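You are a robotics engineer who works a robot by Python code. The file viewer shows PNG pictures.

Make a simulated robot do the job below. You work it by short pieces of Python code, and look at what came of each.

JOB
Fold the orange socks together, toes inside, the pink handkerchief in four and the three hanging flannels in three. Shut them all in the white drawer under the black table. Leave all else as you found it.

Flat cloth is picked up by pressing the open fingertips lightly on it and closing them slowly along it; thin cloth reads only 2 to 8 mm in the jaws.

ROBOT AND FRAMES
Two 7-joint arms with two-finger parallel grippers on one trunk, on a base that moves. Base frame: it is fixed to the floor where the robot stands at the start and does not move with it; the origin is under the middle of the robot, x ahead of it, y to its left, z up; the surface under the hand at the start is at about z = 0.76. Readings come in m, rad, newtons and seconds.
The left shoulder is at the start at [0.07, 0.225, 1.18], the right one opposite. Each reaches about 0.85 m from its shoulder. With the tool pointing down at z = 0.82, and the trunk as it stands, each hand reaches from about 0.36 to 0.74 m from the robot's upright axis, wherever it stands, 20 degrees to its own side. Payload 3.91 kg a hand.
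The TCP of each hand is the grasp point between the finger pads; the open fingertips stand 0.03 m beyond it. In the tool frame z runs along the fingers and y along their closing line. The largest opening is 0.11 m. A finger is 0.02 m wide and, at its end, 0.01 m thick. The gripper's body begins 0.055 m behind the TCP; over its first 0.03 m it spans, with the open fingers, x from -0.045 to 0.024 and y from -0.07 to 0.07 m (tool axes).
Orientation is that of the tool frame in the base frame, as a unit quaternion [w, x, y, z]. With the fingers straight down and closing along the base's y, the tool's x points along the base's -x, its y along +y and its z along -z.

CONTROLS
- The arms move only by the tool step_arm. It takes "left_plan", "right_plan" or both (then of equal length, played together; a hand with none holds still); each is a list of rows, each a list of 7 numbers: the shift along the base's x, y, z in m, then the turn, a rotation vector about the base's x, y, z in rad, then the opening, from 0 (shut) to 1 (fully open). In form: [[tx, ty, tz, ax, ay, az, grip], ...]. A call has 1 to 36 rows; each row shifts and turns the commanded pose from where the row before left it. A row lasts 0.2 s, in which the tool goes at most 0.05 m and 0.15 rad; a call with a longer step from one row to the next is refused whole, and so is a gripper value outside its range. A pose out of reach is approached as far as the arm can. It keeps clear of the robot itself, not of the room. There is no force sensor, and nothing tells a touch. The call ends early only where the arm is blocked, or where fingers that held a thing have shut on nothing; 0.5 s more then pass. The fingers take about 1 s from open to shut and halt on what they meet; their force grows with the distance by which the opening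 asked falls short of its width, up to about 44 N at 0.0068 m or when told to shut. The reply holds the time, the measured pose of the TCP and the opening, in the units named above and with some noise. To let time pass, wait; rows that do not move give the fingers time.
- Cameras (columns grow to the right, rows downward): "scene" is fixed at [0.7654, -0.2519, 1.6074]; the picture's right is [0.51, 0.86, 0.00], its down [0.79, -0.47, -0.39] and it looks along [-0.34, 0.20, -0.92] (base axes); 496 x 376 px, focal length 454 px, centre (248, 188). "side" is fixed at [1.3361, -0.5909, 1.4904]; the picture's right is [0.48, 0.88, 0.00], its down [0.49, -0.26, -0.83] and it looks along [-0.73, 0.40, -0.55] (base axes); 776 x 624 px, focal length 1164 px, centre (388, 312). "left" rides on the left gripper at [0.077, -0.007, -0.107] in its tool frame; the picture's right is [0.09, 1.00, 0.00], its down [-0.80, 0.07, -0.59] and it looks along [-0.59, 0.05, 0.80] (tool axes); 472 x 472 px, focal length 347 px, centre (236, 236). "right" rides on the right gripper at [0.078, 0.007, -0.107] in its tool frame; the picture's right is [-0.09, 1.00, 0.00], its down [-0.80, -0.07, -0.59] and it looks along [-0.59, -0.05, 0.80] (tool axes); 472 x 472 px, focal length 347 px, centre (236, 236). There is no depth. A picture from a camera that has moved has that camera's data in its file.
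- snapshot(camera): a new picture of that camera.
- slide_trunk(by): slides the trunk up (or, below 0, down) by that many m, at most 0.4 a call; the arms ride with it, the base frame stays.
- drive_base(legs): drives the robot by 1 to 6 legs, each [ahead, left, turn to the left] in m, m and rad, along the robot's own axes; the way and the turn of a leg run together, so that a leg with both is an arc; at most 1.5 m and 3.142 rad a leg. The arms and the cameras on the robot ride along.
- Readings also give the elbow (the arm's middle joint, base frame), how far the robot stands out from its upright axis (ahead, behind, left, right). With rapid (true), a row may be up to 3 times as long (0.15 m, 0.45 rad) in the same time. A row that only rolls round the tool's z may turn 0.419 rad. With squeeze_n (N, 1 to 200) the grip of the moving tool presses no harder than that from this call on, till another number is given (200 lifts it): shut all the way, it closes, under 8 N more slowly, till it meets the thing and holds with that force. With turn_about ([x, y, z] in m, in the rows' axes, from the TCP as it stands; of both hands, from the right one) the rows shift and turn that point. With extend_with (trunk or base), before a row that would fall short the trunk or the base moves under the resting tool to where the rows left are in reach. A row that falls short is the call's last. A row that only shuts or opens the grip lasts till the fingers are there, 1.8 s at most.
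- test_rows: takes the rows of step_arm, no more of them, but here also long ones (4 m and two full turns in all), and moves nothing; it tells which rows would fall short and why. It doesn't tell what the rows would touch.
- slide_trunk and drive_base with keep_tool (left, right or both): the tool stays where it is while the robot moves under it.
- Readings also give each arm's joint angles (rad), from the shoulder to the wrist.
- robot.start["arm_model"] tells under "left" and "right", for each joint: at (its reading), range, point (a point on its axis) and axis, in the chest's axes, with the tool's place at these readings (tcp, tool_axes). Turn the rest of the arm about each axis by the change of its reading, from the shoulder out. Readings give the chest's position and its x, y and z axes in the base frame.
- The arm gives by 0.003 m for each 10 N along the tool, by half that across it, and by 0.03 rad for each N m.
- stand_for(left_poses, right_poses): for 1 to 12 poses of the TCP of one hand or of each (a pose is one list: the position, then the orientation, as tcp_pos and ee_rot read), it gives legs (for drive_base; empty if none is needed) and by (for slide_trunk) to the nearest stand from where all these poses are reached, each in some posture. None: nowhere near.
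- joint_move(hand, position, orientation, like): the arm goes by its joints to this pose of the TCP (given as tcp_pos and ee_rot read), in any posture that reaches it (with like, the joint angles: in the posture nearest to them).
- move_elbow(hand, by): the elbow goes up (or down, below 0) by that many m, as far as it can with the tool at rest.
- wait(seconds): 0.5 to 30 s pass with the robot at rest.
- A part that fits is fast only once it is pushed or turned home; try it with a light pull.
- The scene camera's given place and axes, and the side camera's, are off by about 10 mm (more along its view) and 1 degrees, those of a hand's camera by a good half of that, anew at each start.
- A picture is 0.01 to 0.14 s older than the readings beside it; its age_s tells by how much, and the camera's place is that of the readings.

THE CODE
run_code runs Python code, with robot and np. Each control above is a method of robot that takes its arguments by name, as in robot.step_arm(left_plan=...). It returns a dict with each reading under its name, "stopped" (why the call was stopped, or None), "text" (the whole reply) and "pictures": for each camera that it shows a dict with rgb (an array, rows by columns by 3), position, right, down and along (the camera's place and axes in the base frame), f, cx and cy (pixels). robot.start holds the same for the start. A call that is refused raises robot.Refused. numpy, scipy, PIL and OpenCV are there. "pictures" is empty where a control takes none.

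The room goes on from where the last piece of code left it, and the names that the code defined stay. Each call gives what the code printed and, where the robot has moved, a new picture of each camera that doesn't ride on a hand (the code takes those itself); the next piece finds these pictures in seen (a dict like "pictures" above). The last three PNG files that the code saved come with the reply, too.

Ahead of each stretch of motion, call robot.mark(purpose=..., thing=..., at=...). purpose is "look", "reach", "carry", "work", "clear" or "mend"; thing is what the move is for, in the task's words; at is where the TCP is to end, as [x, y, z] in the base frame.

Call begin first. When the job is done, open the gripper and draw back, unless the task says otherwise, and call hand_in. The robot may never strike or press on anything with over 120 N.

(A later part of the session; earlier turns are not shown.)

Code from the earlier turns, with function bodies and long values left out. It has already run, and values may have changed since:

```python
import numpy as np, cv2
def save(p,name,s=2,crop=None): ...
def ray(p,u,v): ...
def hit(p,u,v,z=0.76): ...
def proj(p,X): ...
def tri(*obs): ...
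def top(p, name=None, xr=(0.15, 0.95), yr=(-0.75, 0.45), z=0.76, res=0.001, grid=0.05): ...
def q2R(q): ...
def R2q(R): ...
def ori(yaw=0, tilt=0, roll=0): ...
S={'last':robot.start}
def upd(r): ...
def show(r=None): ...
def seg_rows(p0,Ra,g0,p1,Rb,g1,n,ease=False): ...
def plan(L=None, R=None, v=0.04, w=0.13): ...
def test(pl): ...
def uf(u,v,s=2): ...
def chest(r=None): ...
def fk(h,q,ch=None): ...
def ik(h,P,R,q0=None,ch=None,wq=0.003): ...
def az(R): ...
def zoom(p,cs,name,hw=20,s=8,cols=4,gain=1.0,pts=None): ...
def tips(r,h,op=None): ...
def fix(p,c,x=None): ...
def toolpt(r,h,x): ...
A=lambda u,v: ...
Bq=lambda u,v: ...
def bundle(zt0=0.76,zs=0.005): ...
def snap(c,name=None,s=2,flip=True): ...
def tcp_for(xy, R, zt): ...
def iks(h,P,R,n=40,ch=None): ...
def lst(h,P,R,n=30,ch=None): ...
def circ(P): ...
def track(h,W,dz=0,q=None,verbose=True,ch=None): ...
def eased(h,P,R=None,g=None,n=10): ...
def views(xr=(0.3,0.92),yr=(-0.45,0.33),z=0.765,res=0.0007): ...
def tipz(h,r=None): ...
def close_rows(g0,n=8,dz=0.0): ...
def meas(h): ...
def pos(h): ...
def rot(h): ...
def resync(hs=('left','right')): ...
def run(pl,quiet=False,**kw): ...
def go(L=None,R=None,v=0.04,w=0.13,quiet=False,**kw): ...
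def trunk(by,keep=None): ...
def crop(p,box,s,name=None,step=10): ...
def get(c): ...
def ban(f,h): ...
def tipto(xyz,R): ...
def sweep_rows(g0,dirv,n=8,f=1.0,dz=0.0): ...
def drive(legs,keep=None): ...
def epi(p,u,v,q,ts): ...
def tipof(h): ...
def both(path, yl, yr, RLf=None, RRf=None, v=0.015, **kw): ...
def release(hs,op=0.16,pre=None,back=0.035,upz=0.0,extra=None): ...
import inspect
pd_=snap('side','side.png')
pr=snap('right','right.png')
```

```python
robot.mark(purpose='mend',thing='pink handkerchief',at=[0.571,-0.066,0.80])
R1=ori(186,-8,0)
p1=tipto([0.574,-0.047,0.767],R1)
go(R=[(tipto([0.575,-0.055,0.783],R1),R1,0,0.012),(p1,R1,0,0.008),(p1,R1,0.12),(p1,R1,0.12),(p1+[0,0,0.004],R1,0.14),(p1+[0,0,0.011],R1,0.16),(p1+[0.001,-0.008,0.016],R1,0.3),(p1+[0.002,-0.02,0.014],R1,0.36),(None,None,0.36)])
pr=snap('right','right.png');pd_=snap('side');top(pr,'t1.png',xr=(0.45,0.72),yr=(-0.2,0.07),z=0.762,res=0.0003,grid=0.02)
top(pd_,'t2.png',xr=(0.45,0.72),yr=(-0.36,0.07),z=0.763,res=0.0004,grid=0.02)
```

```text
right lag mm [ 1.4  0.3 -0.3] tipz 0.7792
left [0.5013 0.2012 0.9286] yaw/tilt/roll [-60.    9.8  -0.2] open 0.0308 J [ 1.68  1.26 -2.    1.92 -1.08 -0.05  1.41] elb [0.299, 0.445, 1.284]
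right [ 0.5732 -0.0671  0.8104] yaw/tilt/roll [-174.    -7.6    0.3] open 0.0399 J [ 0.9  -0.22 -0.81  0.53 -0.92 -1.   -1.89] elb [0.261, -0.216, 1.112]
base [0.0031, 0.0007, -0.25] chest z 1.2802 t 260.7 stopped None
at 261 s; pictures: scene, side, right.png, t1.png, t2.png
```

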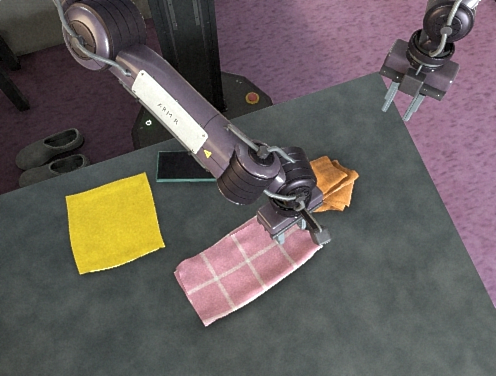

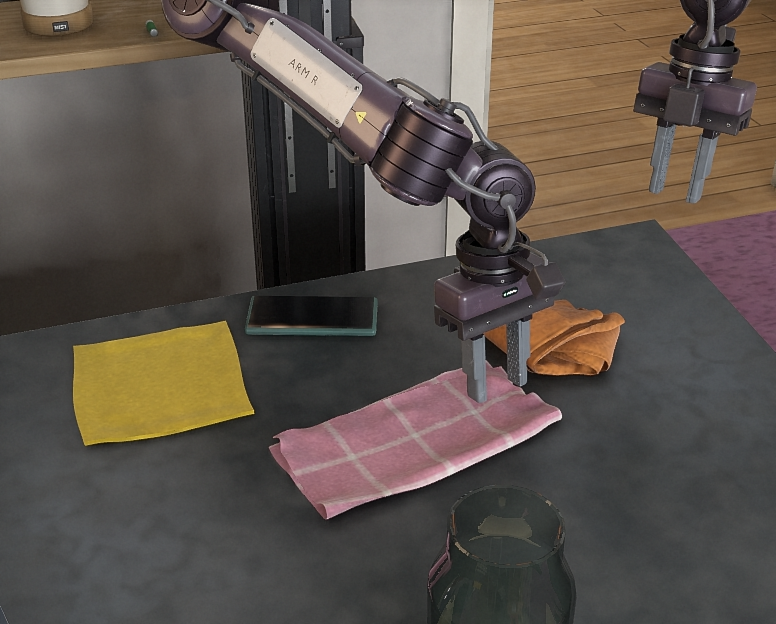

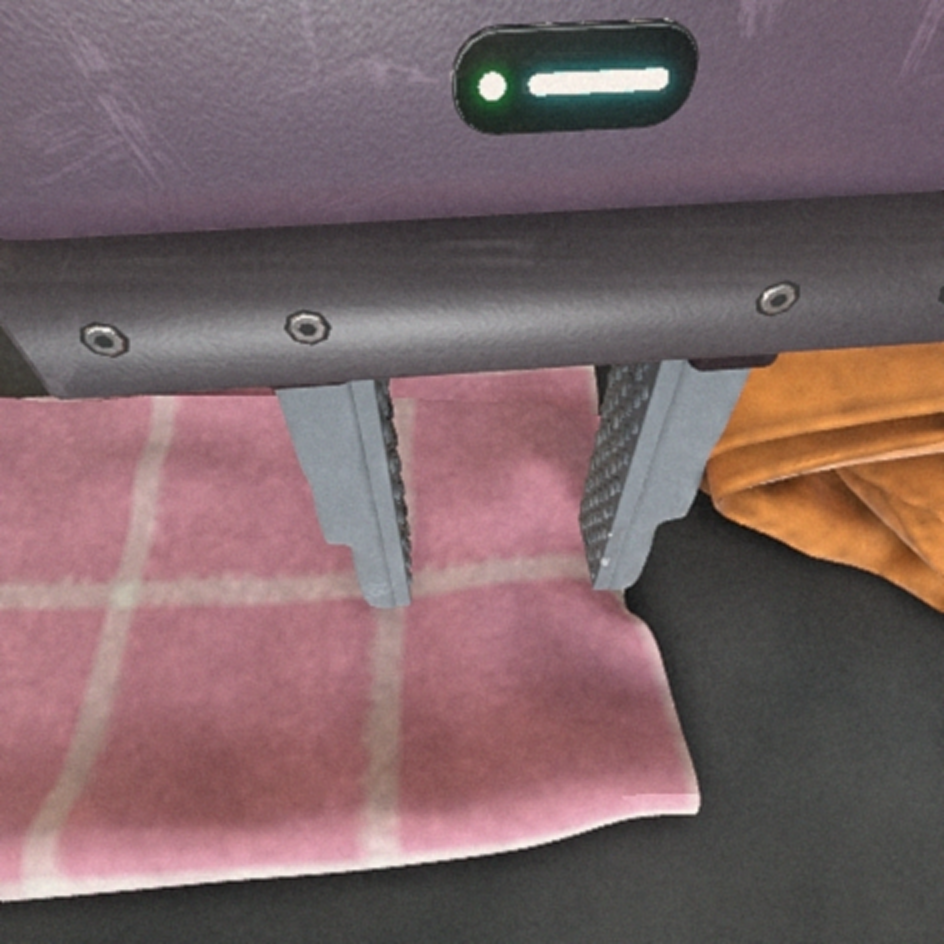

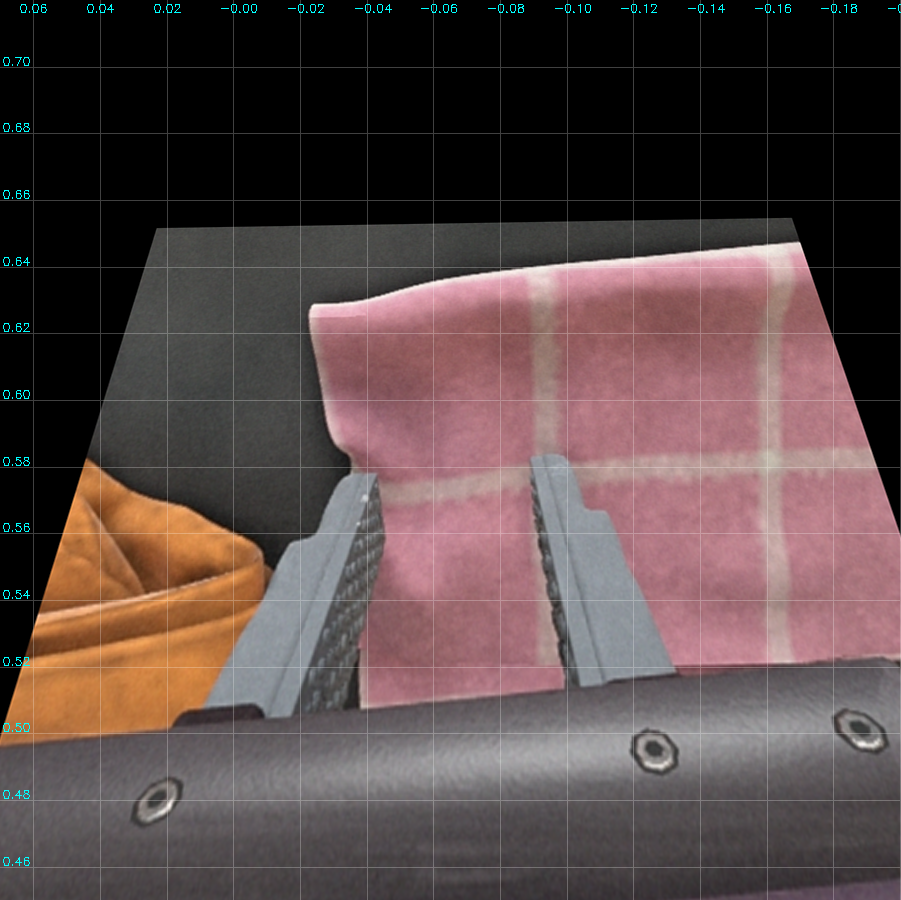

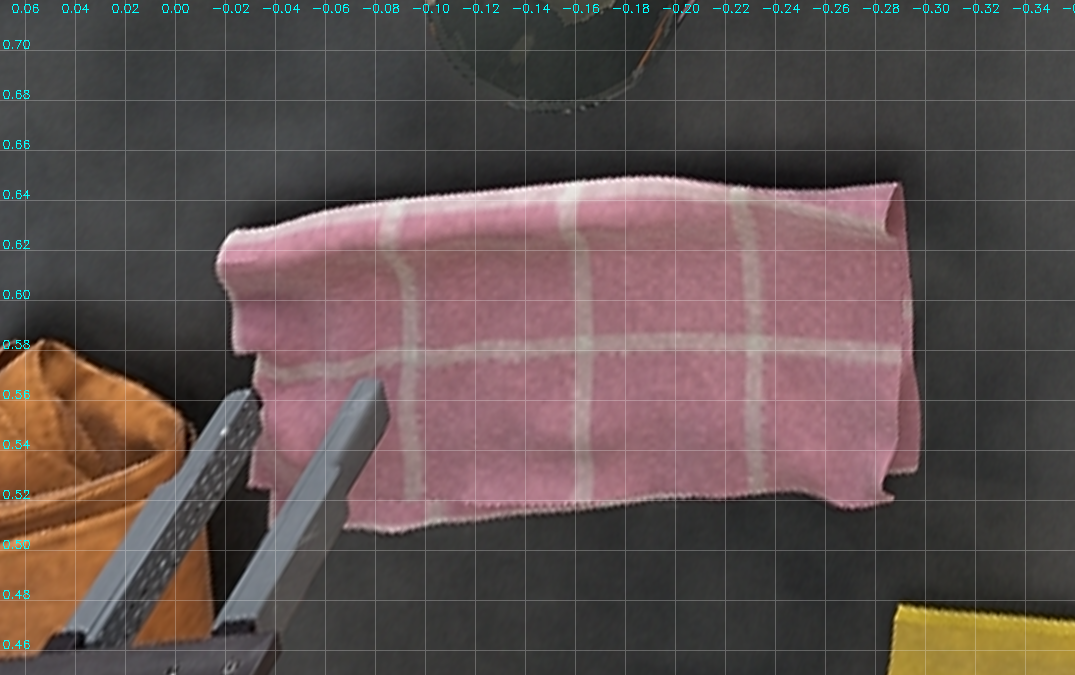

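```python
robot.mark(purpose='mend',thing='pink handkerchief',at=[0.571,-0.088,0.791])
P=tcp_for([0.571,-0.0705],R1,0.7595)
go(R=[(P+[0,0,0.006],R1,0.36,0.01),(P,R1,0.36,0.003),(None,None,0.36)])
dv=R1.apply([0,1,0]);dv[2]=0
if dv[1]>0: dv=-dv
print(dv)
run({'right_plan':sweep_rows(0.36,dv,n=9,f=0.85)})
pr=snap('right','r0.png')
robot.mark(purpose='work',thing='pink handkerchief',at=[0.572,-0.10,0.83])
go(R=[(pos('right')+[0,-0.003,0.012],None,0,0.006),(pos('right')+[0.001,-0.014,0.04],None,0,0.014)])
pr=snap('right','right.png');pl_=snap('left','left.png')
```

```text
right lag mm [2.4 0.4 2.3] tipz 0.7617
left [0.5007 0.2009 0.9291] yaw/tilt/roll [-60.    9.8  -0.2] open 0.0308 J [ 1.68  1.25 -2.    1.92 -1.08 -0.05  1.41] elb [0.299, 0.445, 1.284]
right [ 0.5761 -0.0698  0.7929] yaw/tilt/roll [-174.    -7.7    0.2] open 0.0399 J [ 0.92 -0.25 -0.83  0.42 -0.83 -0.94 -1.98] elb [0.264, -0.207, 1.118]
base [0.0031, 0.0007, -0.25] chest z 1.2804 t 261.7 stopped None
[ 0.10452846 -0.9945219   0.        ]
right lag mm [2.5 1.5 2.3] tipz 0.7618
left [0.5011 0.2011 0.9287] yaw/tilt/roll [-60.    9.8  -0.2] open 0.0308 J [ 1.68  1.25 -2.    1.92 -1.08 -0.05  1.41] elb [0.299, 0.445, 1.284]
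right [ 0.578  -0.0855  0.7929] yaw/tilt/roll [-174.1   -7.8   -0.2] open 0.0023 J [ 0.92 -0.21 -0.82  0.45 -0.86 -0.93 -1.97] elb [0.263, -0.218, 1.115]
base [0.0031, 0.0007, -0.25] chest z 1.2802 t 264.9 stopped None
right lag mm [ 1.1 -0.5 -0.3] tipz 0.7992
left [0.5013 0.2009 0.9287] yaw/tilt/roll [-60.    9.8  -0.2] open 0.0308 J [ 1.68  1.26 -2.    1.92 -1.08 -0.05  1.41] elb [0.298, 0.445, 1.283]
right [ 0.5776 -0.1015  0.8303] yaw/tilt/roll [-1.741e+02 -7.600e+00 -1.000e-01] open 0.0023 J [ 0.9  -0.14 -0.74  0.63 -1.04 -1.04 -1.85] elb [0.26, -0.24, 1.108]
base [0.0031, 0.0007, -0.25] chest z 1.2791 t 266.5 stopped None
at 267 s; pictures: scene, side, r0.png, right.png, left.png
```

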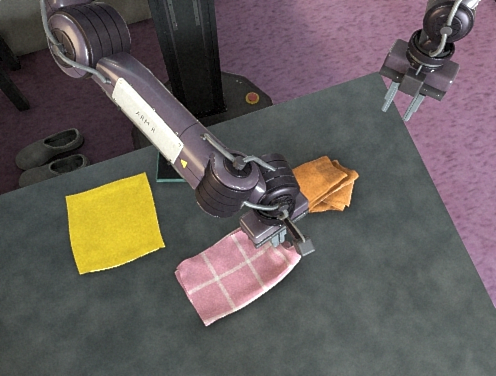

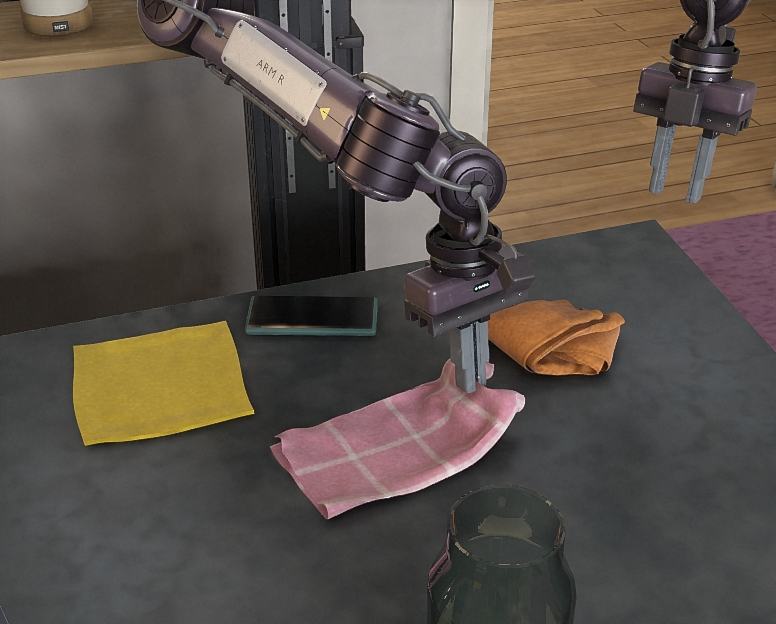

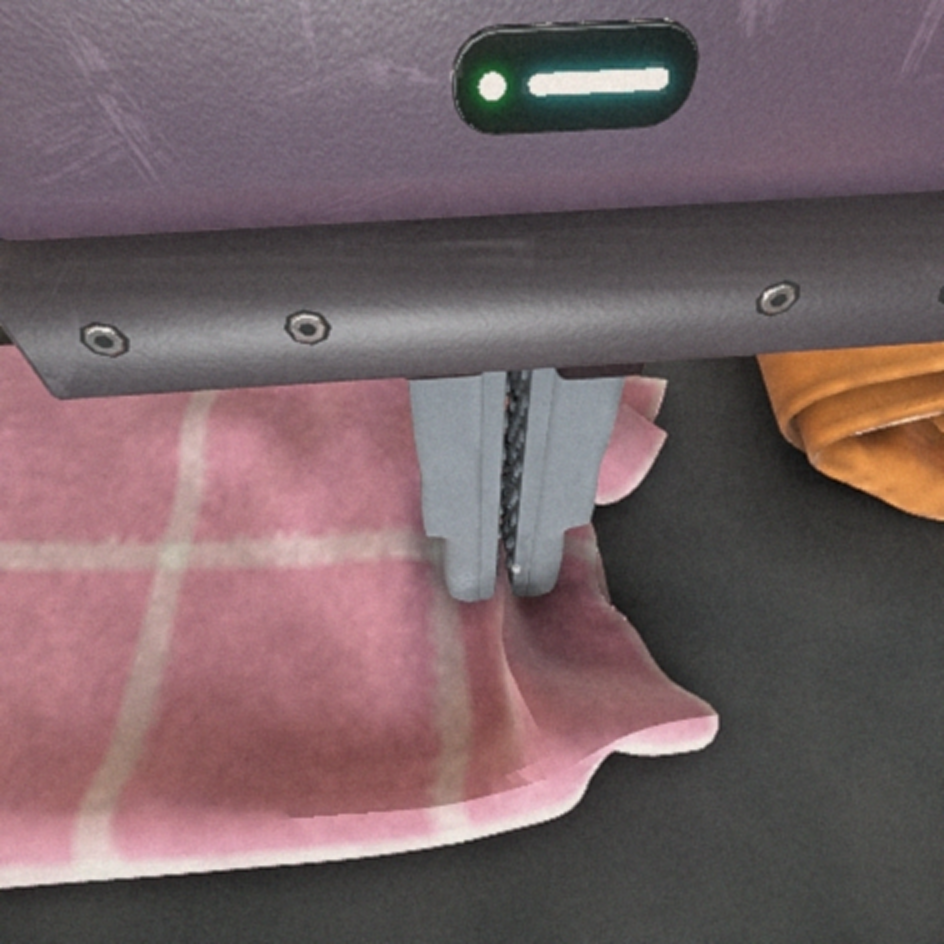

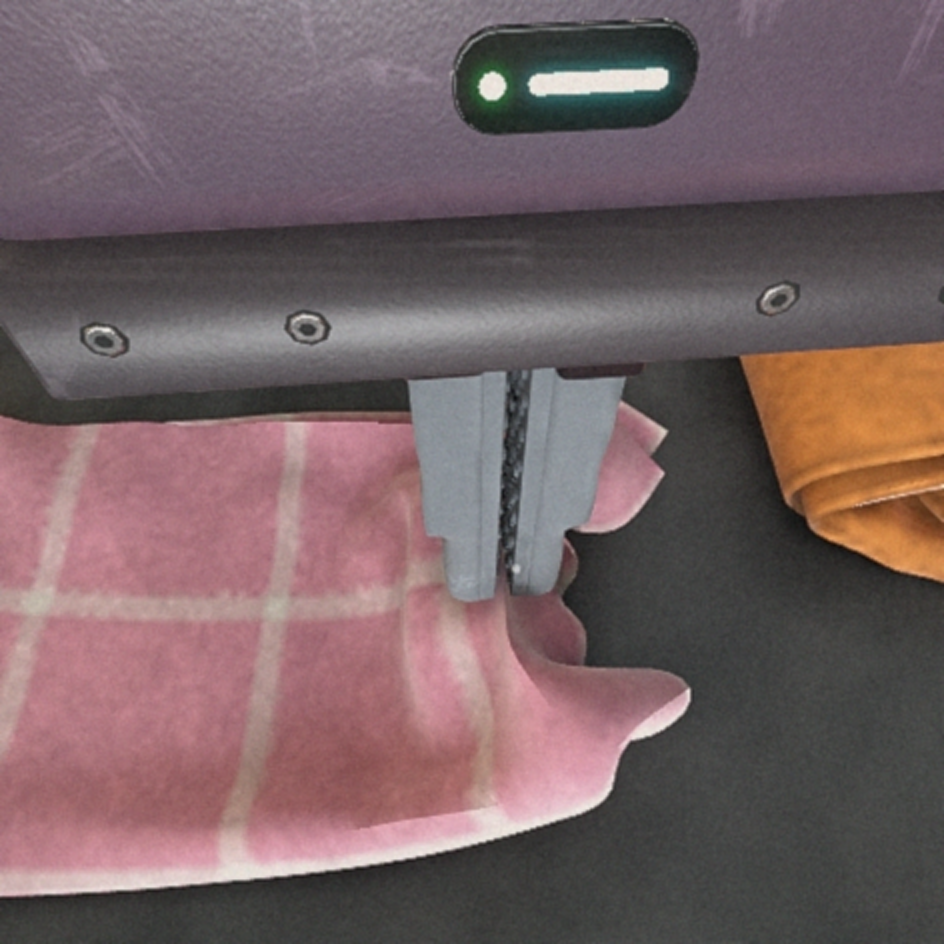

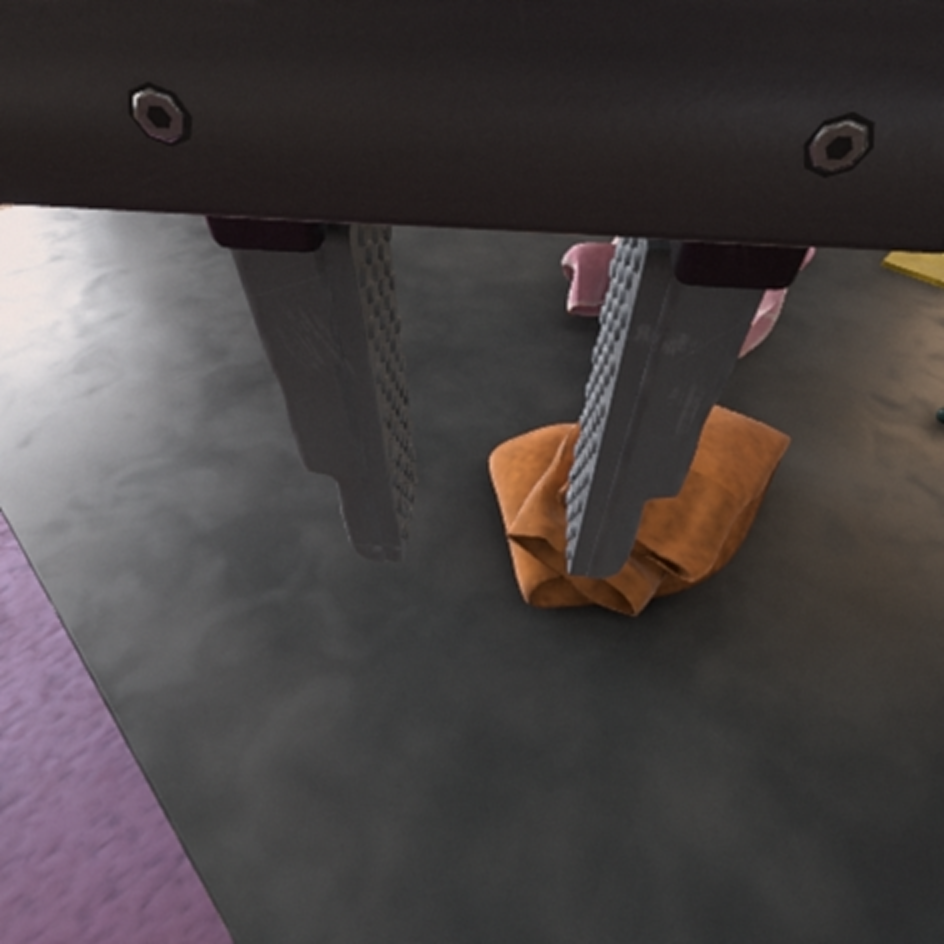

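```python
def W_(x,y,z,roll,tl=-8,yaw=184,g=0,v=None):
    R=ori(yaw,tl,roll);return (tipto([x,y,z],R),R,g,v)
wps=[W_(0.582,-0.13,0.828,-10),W_(0.583,-0.17,0.838,-24),W_(0.585,-0.21,0.828,-40),W_(0.586,-0.243,0.803,-56)]
pl=plan(R=wps,v=0.02,w=0.1);print(len(pl['right_plan']),robot.test_rows(**pl)['text'][:400])
print(track('right',[(w[0],w[1]) for w in wps]))
```

```text
12 right hand would fall short: row 11, 12 (row 11: the arm is stretched; short by 0.012 m and 0.07 rad; the last pose is in reach with the trunk moved by -0.1 m; with extend_with the robot looks for a place from which the rows are in reach)
[ 0.578 -0.135  0.857] [ 0.9  -0.04 -0.58  0.69 -1.21 -0.95 -1.83] err 0.0 m 0.25
[ 0.58  -0.182  0.865] [ 0.84 -0.07  0.02  0.6  -1.22 -1.17 -2.26] err 0.0 m 0.24
[ 0.583 -0.229  0.851] [ 0.96 -0.02  0.55  0.22 -0.89 -1.32 -2.92] err 0.0016 m 0.08
[ 0.585 -0.268  0.82 ] [ 0.92  0.08  0.83  0.12 -0.97 -1.39 -2.98] err 0.0566 m 0.02
[ 0.92422997  0.08018776  0.8266346   0.12254263 -0.97326333 -1.38928331
 -2.98197   ]
at 267 s; pictures: scene, side
```

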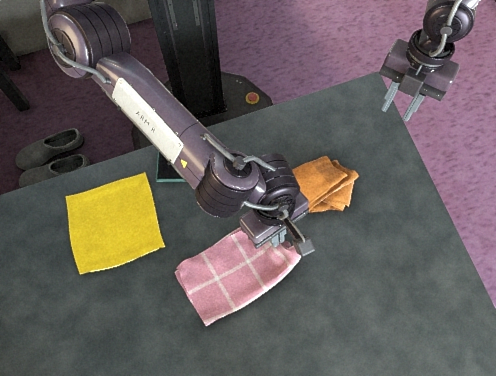

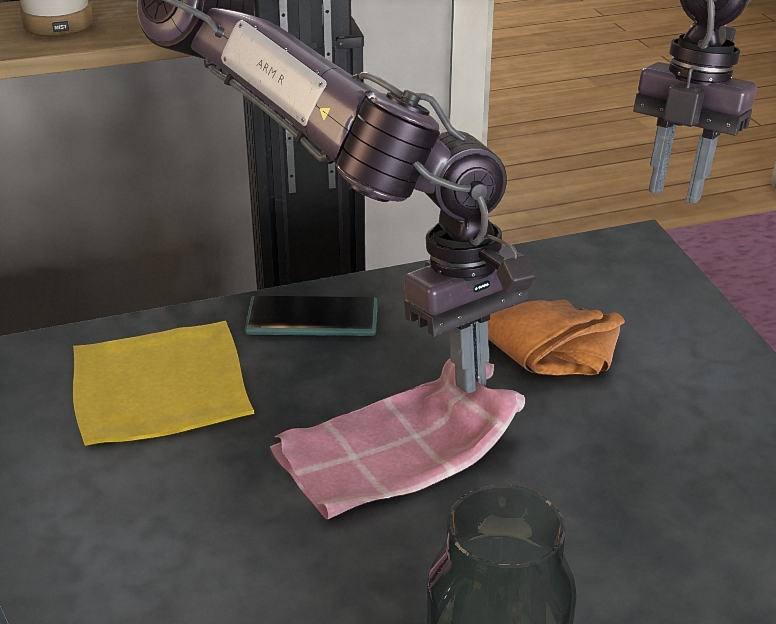

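```python
robot.mark(purpose='work',thing='pink handkerchief',at=[0.585,-0.268,0.82])
trunk(-0.10,'both')
pl=plan(R=wps,v=0.02,w=0.1);t=robot.test_rows(**pl)['text'];print(t[:400])
if 'every row' in t:
    run(pl)
    pr=snap('right','right.png');pd_=snap('side');crop(pd_,(230,280,560,540),3,'c.png',50)
```

```text
left [0.5013 0.2015 0.9291] yaw/tilt/roll [-60.    9.8  -0.2] open 0.0308 J [ 1.87  1.31 -1.87  2.01 -1.36  0.08  1.48] elb [0.284, 0.454, 1.203]
right [ 0.5777 -0.1018  0.8304] yaw/tilt/roll [-1.741e+02 -7.600e+00 -1.000e-01] open 0.0023 J [ 0.98 -0.19 -0.5   0.72 -1.48 -1.26 -1.54] elb [0.275, -0.234, 1.032]
base [0.0031, 0.0007, -0.25] chest z 1.1792 t 268.6 stopped None
right hand would fall short: row 3, 4, 5, 6 (row 3: the arm would meet the robot's body; short by 0.013 m and 0.052 rad; another posture of the arm reaches the last pose; with extend_with the robot looks for a place from which the rows are in reach)
at 269 s; pictures: scene, side
```

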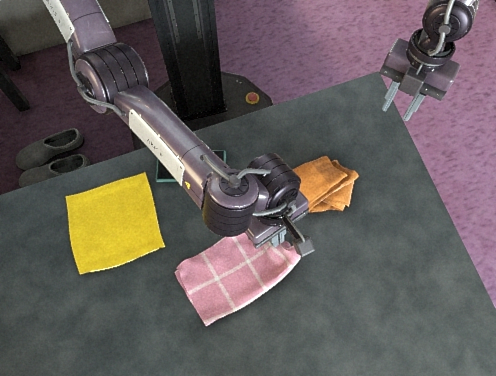

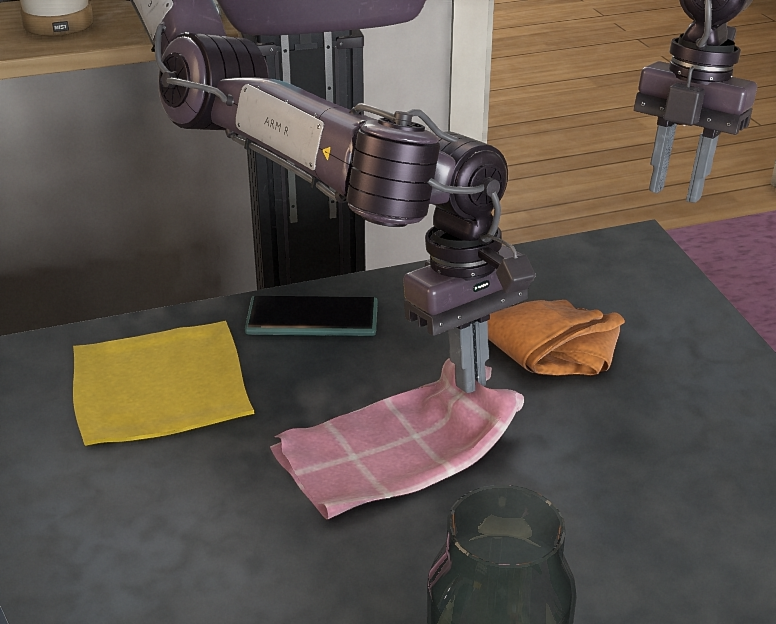

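```python
r=upd(robot.move_elbow(hand='right',by=0.16));resync();show()
pl=plan(R=wps,v=0.02,w=0.1);t=robot.test_rows(**pl)['text'];print(t[:400])
if 'every row' in t:
    run(pl)
    pr=snap('right','right.png');pd_=snap('side');crop(pd_,(230,280,560,540),3,'c.png',50)
```

```text
left [0.5014 0.2014 0.929 ] yaw/tilt/roll [-60.    9.8  -0.2] open 0.0308 J [ 1.87  1.31 -1.87  2.01 -1.36  0.08  1.48] elb [0.284, 0.454, 1.203]
right [ 0.5776 -0.1015  0.8302] yaw/tilt/roll [-1.741e+02 -7.600e+00 -1.000e-01] open 0.0023 J [ 0.98 -0.19 -0.5   0.72 -1.47 -1.26 -1.54] elb [0.275, -0.234, 1.032]
base [0.0031, 0.0007, -0.25] chest z 1.1796 t 269.1 stopped None
right hand would fall short: row 3, 4, 5, 6 (row 3: the arm would meet the robot's body; short by 0.014 m and 0.052 rad; another posture of the arm reaches the last pose; with extend_with the robot looks for a place from which the rows are in reach)
at 269 s; pictures: scene, side
```

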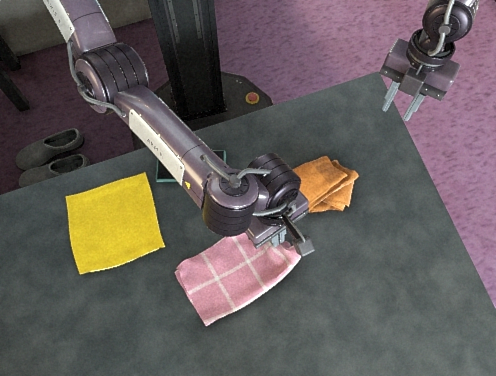

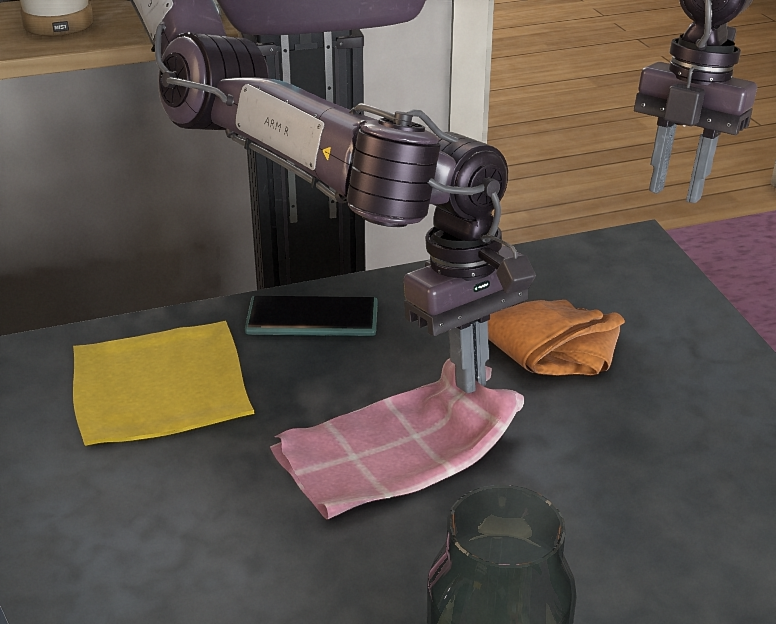

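```python
print(r['text'][:300])
for tl in (-12,-16,-20,-25):
  for yaw in (184,178):
    w2=[W_(0.582,-0.13,0.828,-10,tl,yaw),W_(0.583,-0.17,0.838,-24,tl,yaw),W_(0.585,-0.21,0.828,-40,tl*0.7,yaw),W_(0.586,-0.243,0.803,-56,tl*0.4,yaw),W_(0.586,-0.238,0.782,-56,tl*0.4,yaw)]
    pl=plan(R=w2,v=0.02,w=0.1);print(tl,yaw,robot.test_rows(**pl)['text'][:200])
```

```text
clock: 269.1
left_tcp_pos: [0.5014, 0.2014, 0.929]
left_ee_rot: [0.073, 0.498, 0.863, -0.044]
left_opening: 0.0308
left_joint angles: [1.873, 1.306, -1.873, 2.007, -1.358, 0.084, 1.477]
left_elbow: [0.284, 0.454, 1.203]
right_tcp_pos: [0.5776, -0.1015, 0.8302]
right_ee_rot: [-0.004, 0.996, 0.051, 0.
-12 184 right hand would fall short: row 3, 4, 5, 6 (row 3: the arm would meet the robot's body; short by 0.012 m and 0.052 rad; another posture of the arm reaches the last pose; with extend_with the robot lo
-12 178 right hand would fall short: row 3, 4, 5, 6 (row 3: the arm would meet the robot's body; short by 0.009 m and 0.052 rad; another posture of the arm reaches the last pose; with extend_with the robot lo
-16 184 right hand would fall short: row 4, 5, 6, 7, 8, 9 (row 4: the arm would meet the robot's body; short by 0.016 m and 0.087 rad; another posture of the arm reaches the last pose; with extend_with the ro
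-16 178 right hand would fall short: row 4, 5, 6, 7, 8, 9 (row 4: the arm would meet the robot's body; short by 0.009 m and 0.052 rad; another posture of the arm reaches the last pose; with extend_with the ro
-20 184 right hand would fall short: row 5, 6, 7, 8, 9, 10, 11, 12 (row 5: the arm would meet the robot's body; short by 0.016 m and 0.087 rad; another posture of the arm reaches the last pose; with extend_wi
-20 178 right hand would fall short: row 5, 6, 7, 8, 9, 10, 11, 12 (row 5: the arm would meet the robot's body; short by 0.006 m and 0.035 rad; another posture of the arm reaches the last pose; with extend_wi
-25 184 every row is in reach
-25 178 every row is in reach
at 269 s; pictures: scene, side
```

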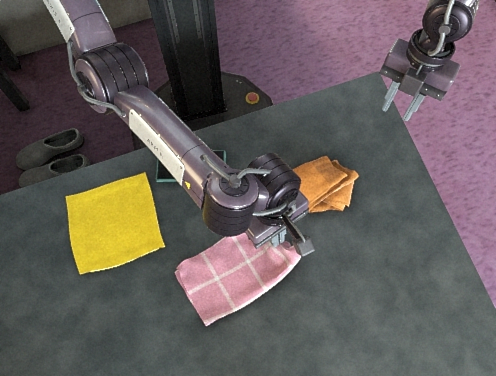

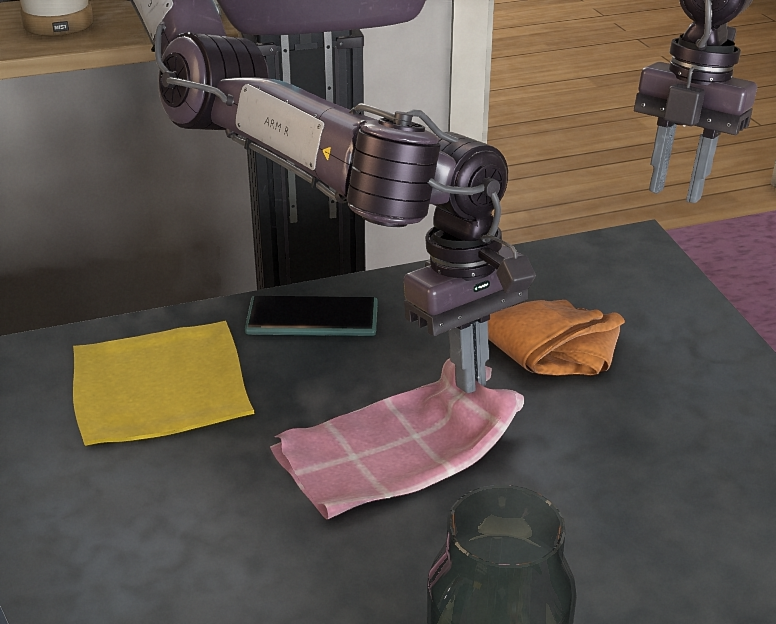

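```python
tl=-25;yaw=184
w2=[W_(0.582,-0.13,0.828,-10,tl,yaw),W_(0.583,-0.17,0.838,-24,tl,yaw),W_(0.585,-0.21,0.828,-40,tl*0.7,yaw),W_(0.586,-0.243,0.803,-56,tl*0.4,yaw)]
go(R=w2,v=0.02,w=0.1)
pr=snap('right','right.png');pd_=snap('side');crop(pd_,(230,280,560,540),3,'c.png',50)
```

```text
right lag mm [-0.6 -0.4 -0.1] tipz 0.7919
left [0.5012 0.201  0.9287] yaw/tilt/roll [-60.    9.8  -0.2] open 0.0308 J [ 1.87  1.31 -1.87  2.01 -1.36  0.08  1.48] elb [0.284, 0.454, 1.203]
right [ 0.5842 -0.2684  0.8194] yaw/tilt/roll [-176.   -10.4  -55.6] open 0.0023 J [ 1.3   0.16 -2.08  0.25 -0.75  1.4  -1.37] elb [0.283, -0.333, 1.091]
base [0.0031, 0.0007, -0.25] chest z 1.1797 t 273.7 stopped None
at 274 s; pictures: scene, side, right.png, c.png
```

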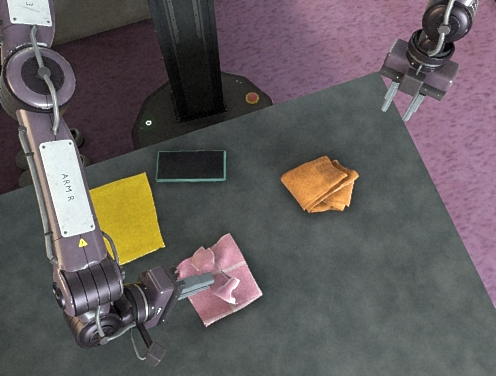

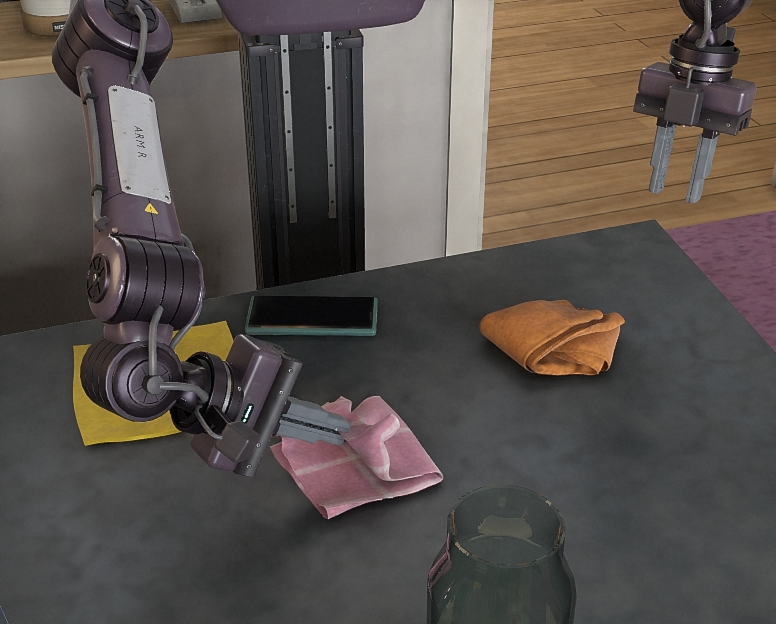

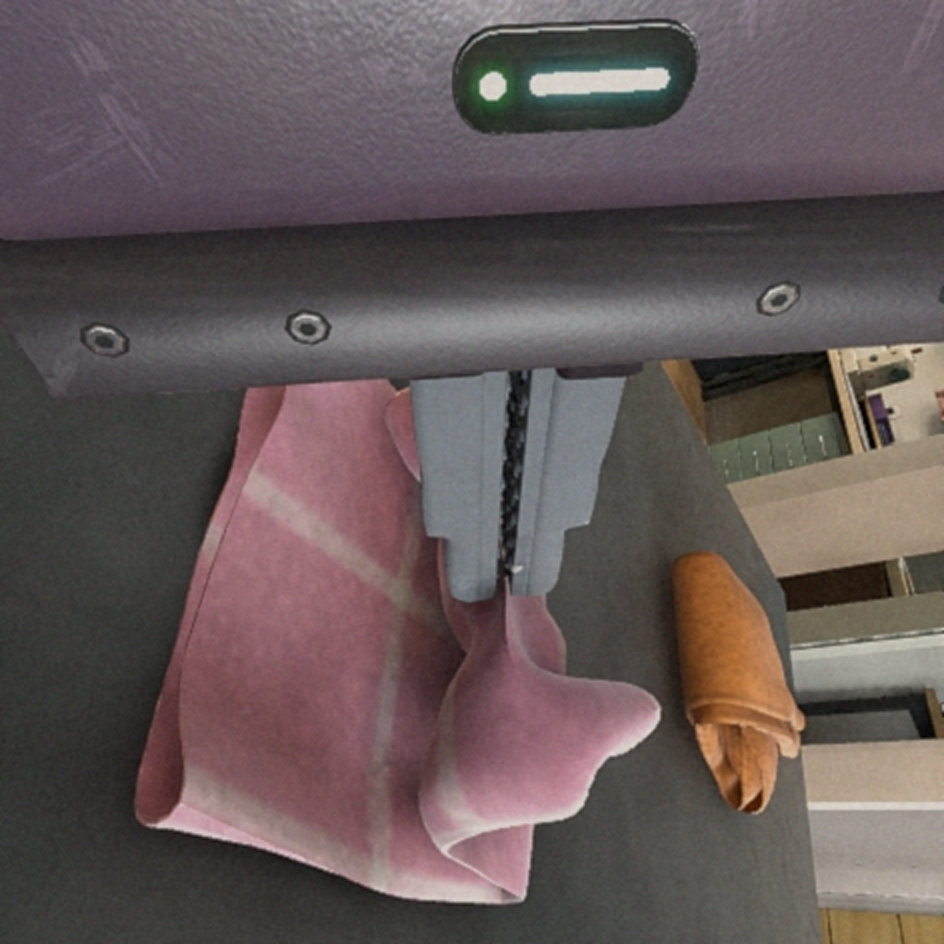

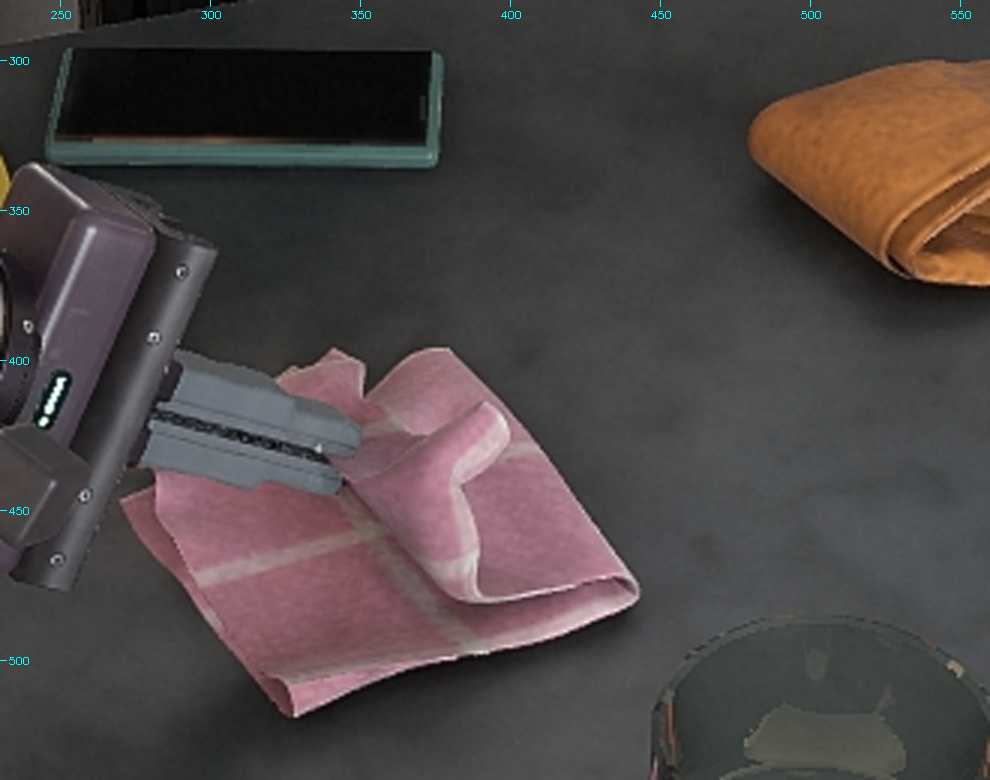

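```python
ps=snap('scene');top(ps,'t1.png',xr=(0.46,0.70),yr=(-0.34,-0.10),z=0.766,res=0.0003,grid=0.02)
top(pd_,'t2.png',xr=(0.46,0.70),yr=(-0.34,-0.10),z=0.764,res=0.0003,grid=0.02)
print(tri((pd_,230+490/3,280+403/3),(pr,*uf(657,712))))
print(tri((pd_,230+478/3,280+600/3),(pr,*uf(447,852))))
print(tri((pd_,230+638/3,280+595/3),(pr,*uf(524,897))))
print(tri((pd_,230+294/3,280+716/3),(pr,*uf(139,822))))
```

```text
(array([ 0.61038554, -0.20255209,  0.82370126]), [array([0.1, 0.3]), array([-0.5,  0.5])])
(array([ 0.64431814, -0.22437371,  0.78186216]), [array([ 0.3, -1.2]), array([ 2.4, -1.2])])
(array([ 0.64984151, -0.17135904,  0.76853687]), [array([ 0.4, -3.3]), array([ 4.8, -2.9])])
(array([ 0.64820929, -0.28790312,  0.76501752]), [array([ 0.5, -0.6]), array([ 2.1, -0.1])])
at 274 s; pictures: t1.png, t2.png
```

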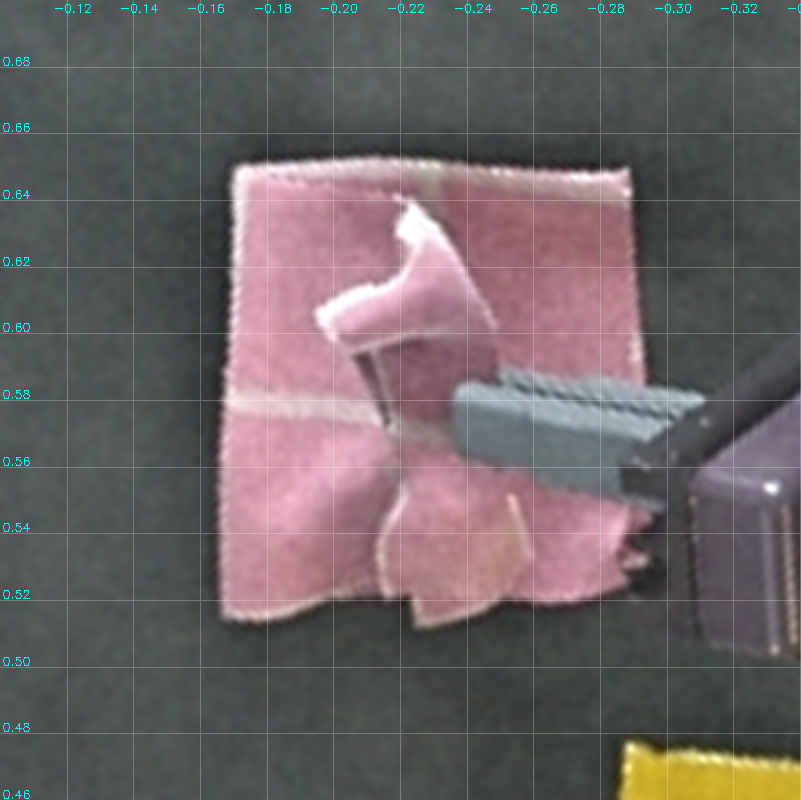

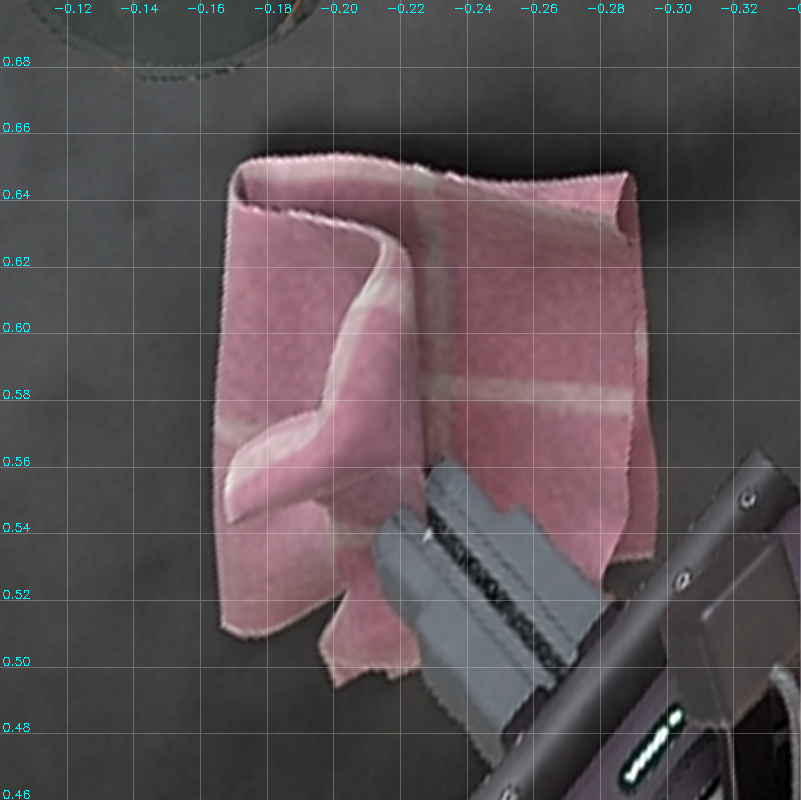

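```python
robot.mark(purpose='clear',thing='pink handkerchief',at=[0.585,-0.31,0.83])
R2=rot('right');za=R2.apply([0,0,1])
p=tipto([0.586,-0.243,0.786],R2)
go(R=[(p,None,0,0.008),(p,None,0.1),(p,None,0.1),(p,None,0.1),(p+[0,-0.012,0.001],None,0.11,0.006),(p+[0,-0.035,0.006],None,0.12,0.01),(p+[0,-0.05,0.02],None,0.12,0.015)])
pr=snap('right','right.png');pd_=snap('side');crop(pd_,(230,280,560,540),3,'c.png',50)
ps=snap('scene');top(ps,'t1.png',xr=(0.46,0.70),yr=(-0.34,-0.10),z=0.766,res=0.0003,grid=0.02)
```

```text
right lag mm [-0.4  0.8 -0. ] tipz 0.7902
left [0.5011 0.2006 0.9288] yaw/tilt/roll [-60.    9.7  -0.2] open 0.0308 J [ 1.87  1.31 -1.87  2.01 -1.36  0.08  1.48] elb [0.284, 0.454, 1.203]
right [ 0.5844 -0.3172  0.8225] yaw/tilt/roll [-175.8  -10.   -55.6] open 0.0141 J [ 1.29  0.27 -2.2   0.3  -0.12  1.49 -0.84] elb [0.267, -0.366, 1.086]
base [0.0031, 0.0007, -0.25] chest z 1.1795 t 278.0 stopped None
at 278 s; pictures: scene, side, right.png, c.png, t1.png
```

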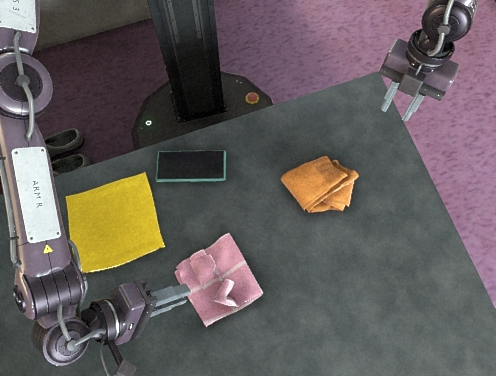

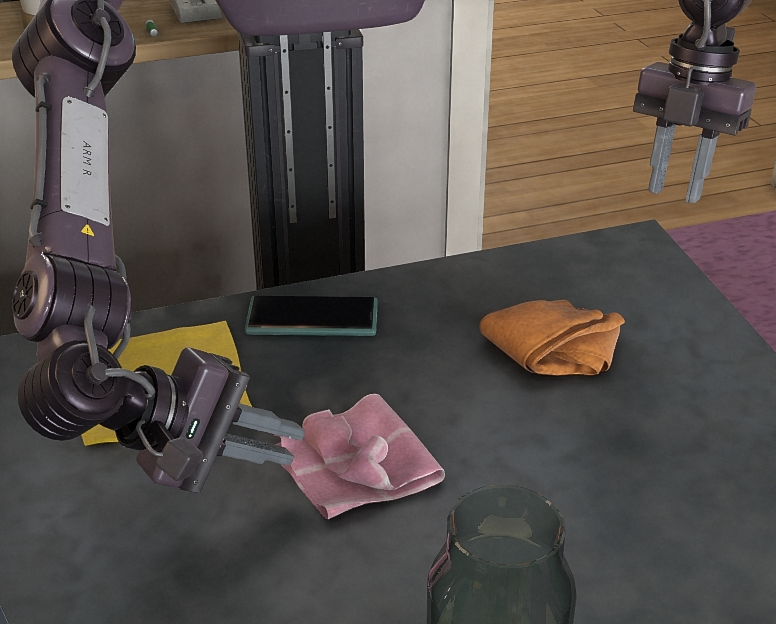

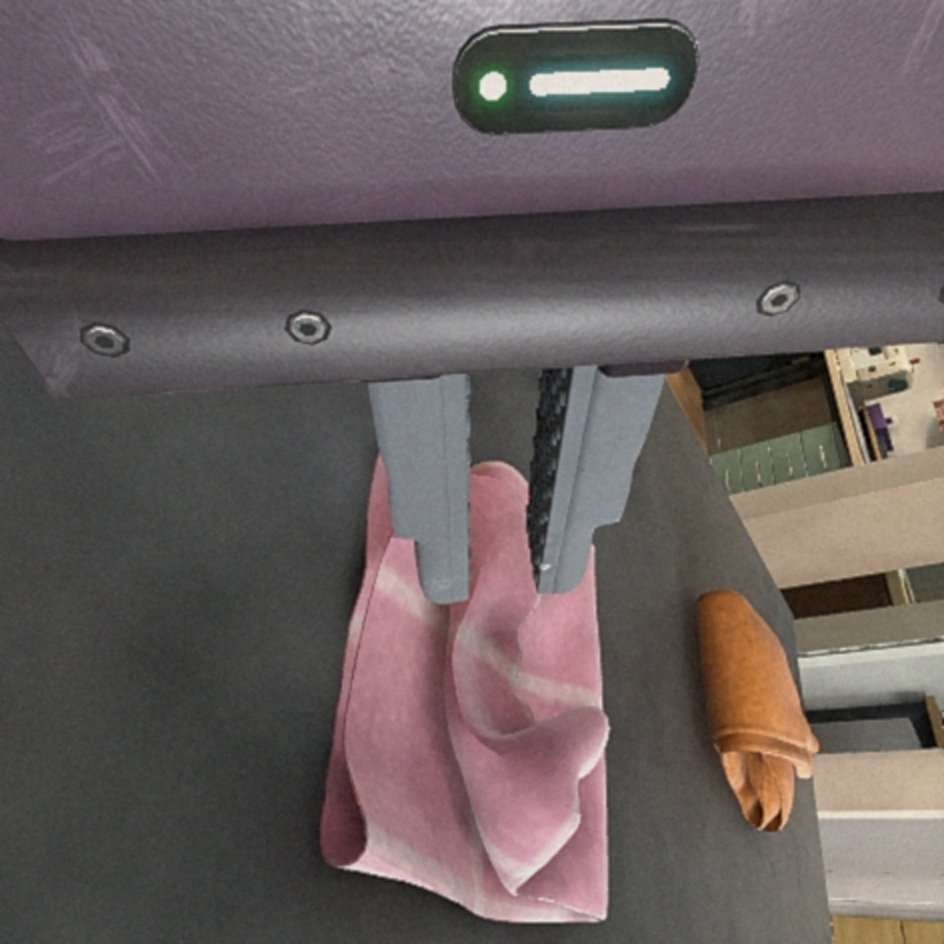

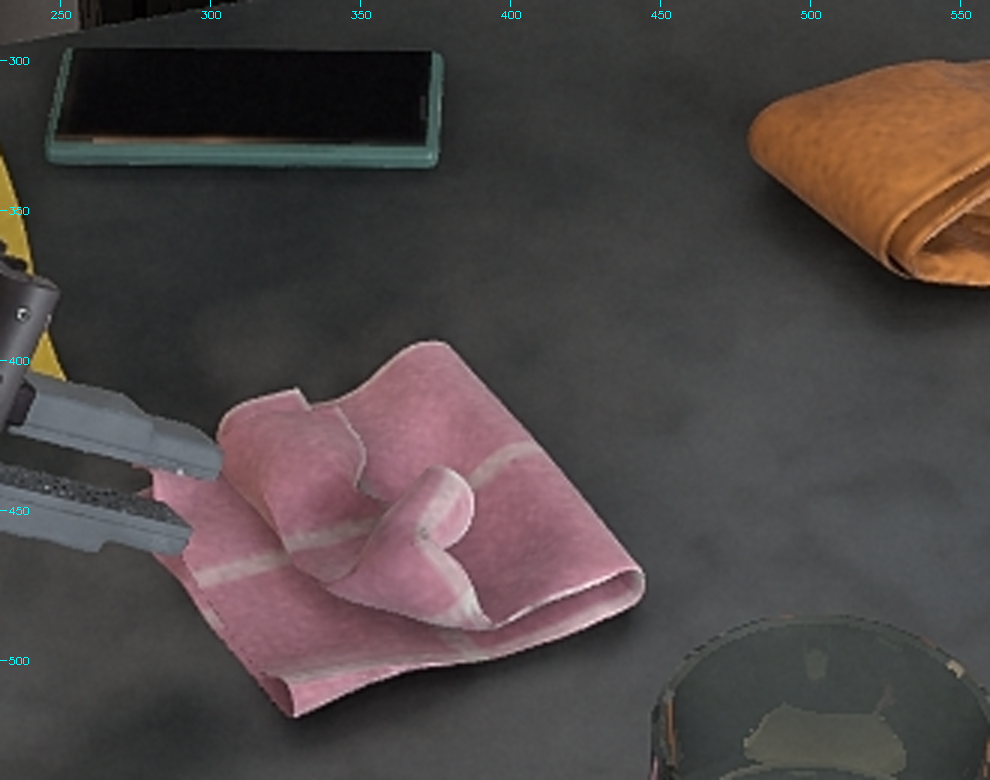

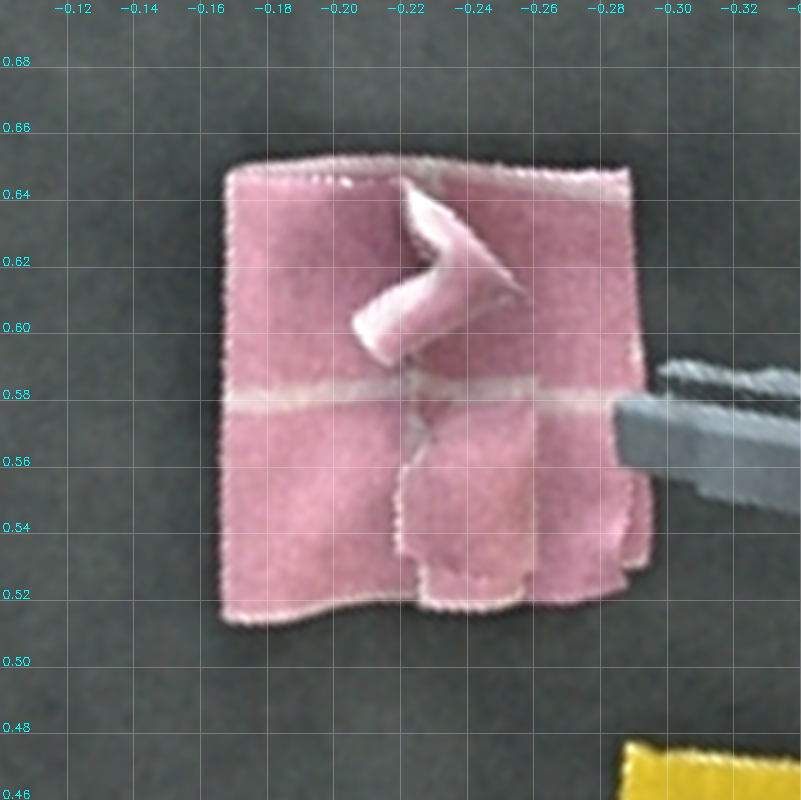

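```python
def sc(x,y,z=0.766):
    return proj(ps,np.array([x,y,z]))
def C3(u,v): return (230+u/3,280+v/3)
for nm,xy,uv in [('nearflap edge',(0.545,-0.219),(360,437)),('flap edge mid',(0.561,-0.2205),(366,465)),('near corner top',(0.535,-0.219),(341,405)),('corner2',(0.518,-0.226),(299,390)),('far tip',(0.598,-0.211),(455,468)),('stripe at fold',(0.579,-0.168),(535,447)),('near fold corner',(0.514,-0.169),(440,343)),('far crease',(0.645,-0.221),(492,628)),('stripe crease',(0.583,-0.26),(290,553))]:
    t=tri((ps,*sc(*xy)),(pd_,*C3(*uv)));print(nm,t[0].round(4),t[1])
crop(pd_,(290,390,430,510),7,'c.png',20)
```

```text
nearflap edge [ 0.5468 -0.2181  0.7704] [array([0.7, 0. ]), array([-1.3, -0.1])]
flap edge mid [ 0.5619 -0.2212  0.7708] [array([-0.3,  0. ]), array([0.6, 0. ])]
near corner top [ 0.5384 -0.2194  0.7781] [array([0.1, 0. ]), array([-0.2, -0. ])]
corner2 [ 0.5205 -0.2262  0.7741] [array([0.1, 0. ]), array([-0.2, -0. ])]
far tip [ 0.6046 -0.2124  0.798 ] [array([0.3, 0. ]), array([-0.6, -0. ])]
stripe at fold [ 0.5799 -0.1692  0.7714] [array([-0.3,  0. ]), array([0.7, 0. ])]
near fold corner [ 0.5145 -0.17    0.7691] [array([-0.4, -0. ]), array([0.7, 0. ])]
far crease [ 0.6455 -0.2208  0.7685] [array([ 0.2, -0. ]), array([-0.4, -0. ])]
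stripe crease [ 0.5832 -0.2596  0.766 ] [array([ 0.3, -0. ]), array([-0.5, -0. ])]
at 278 s; pictures: c.png
```

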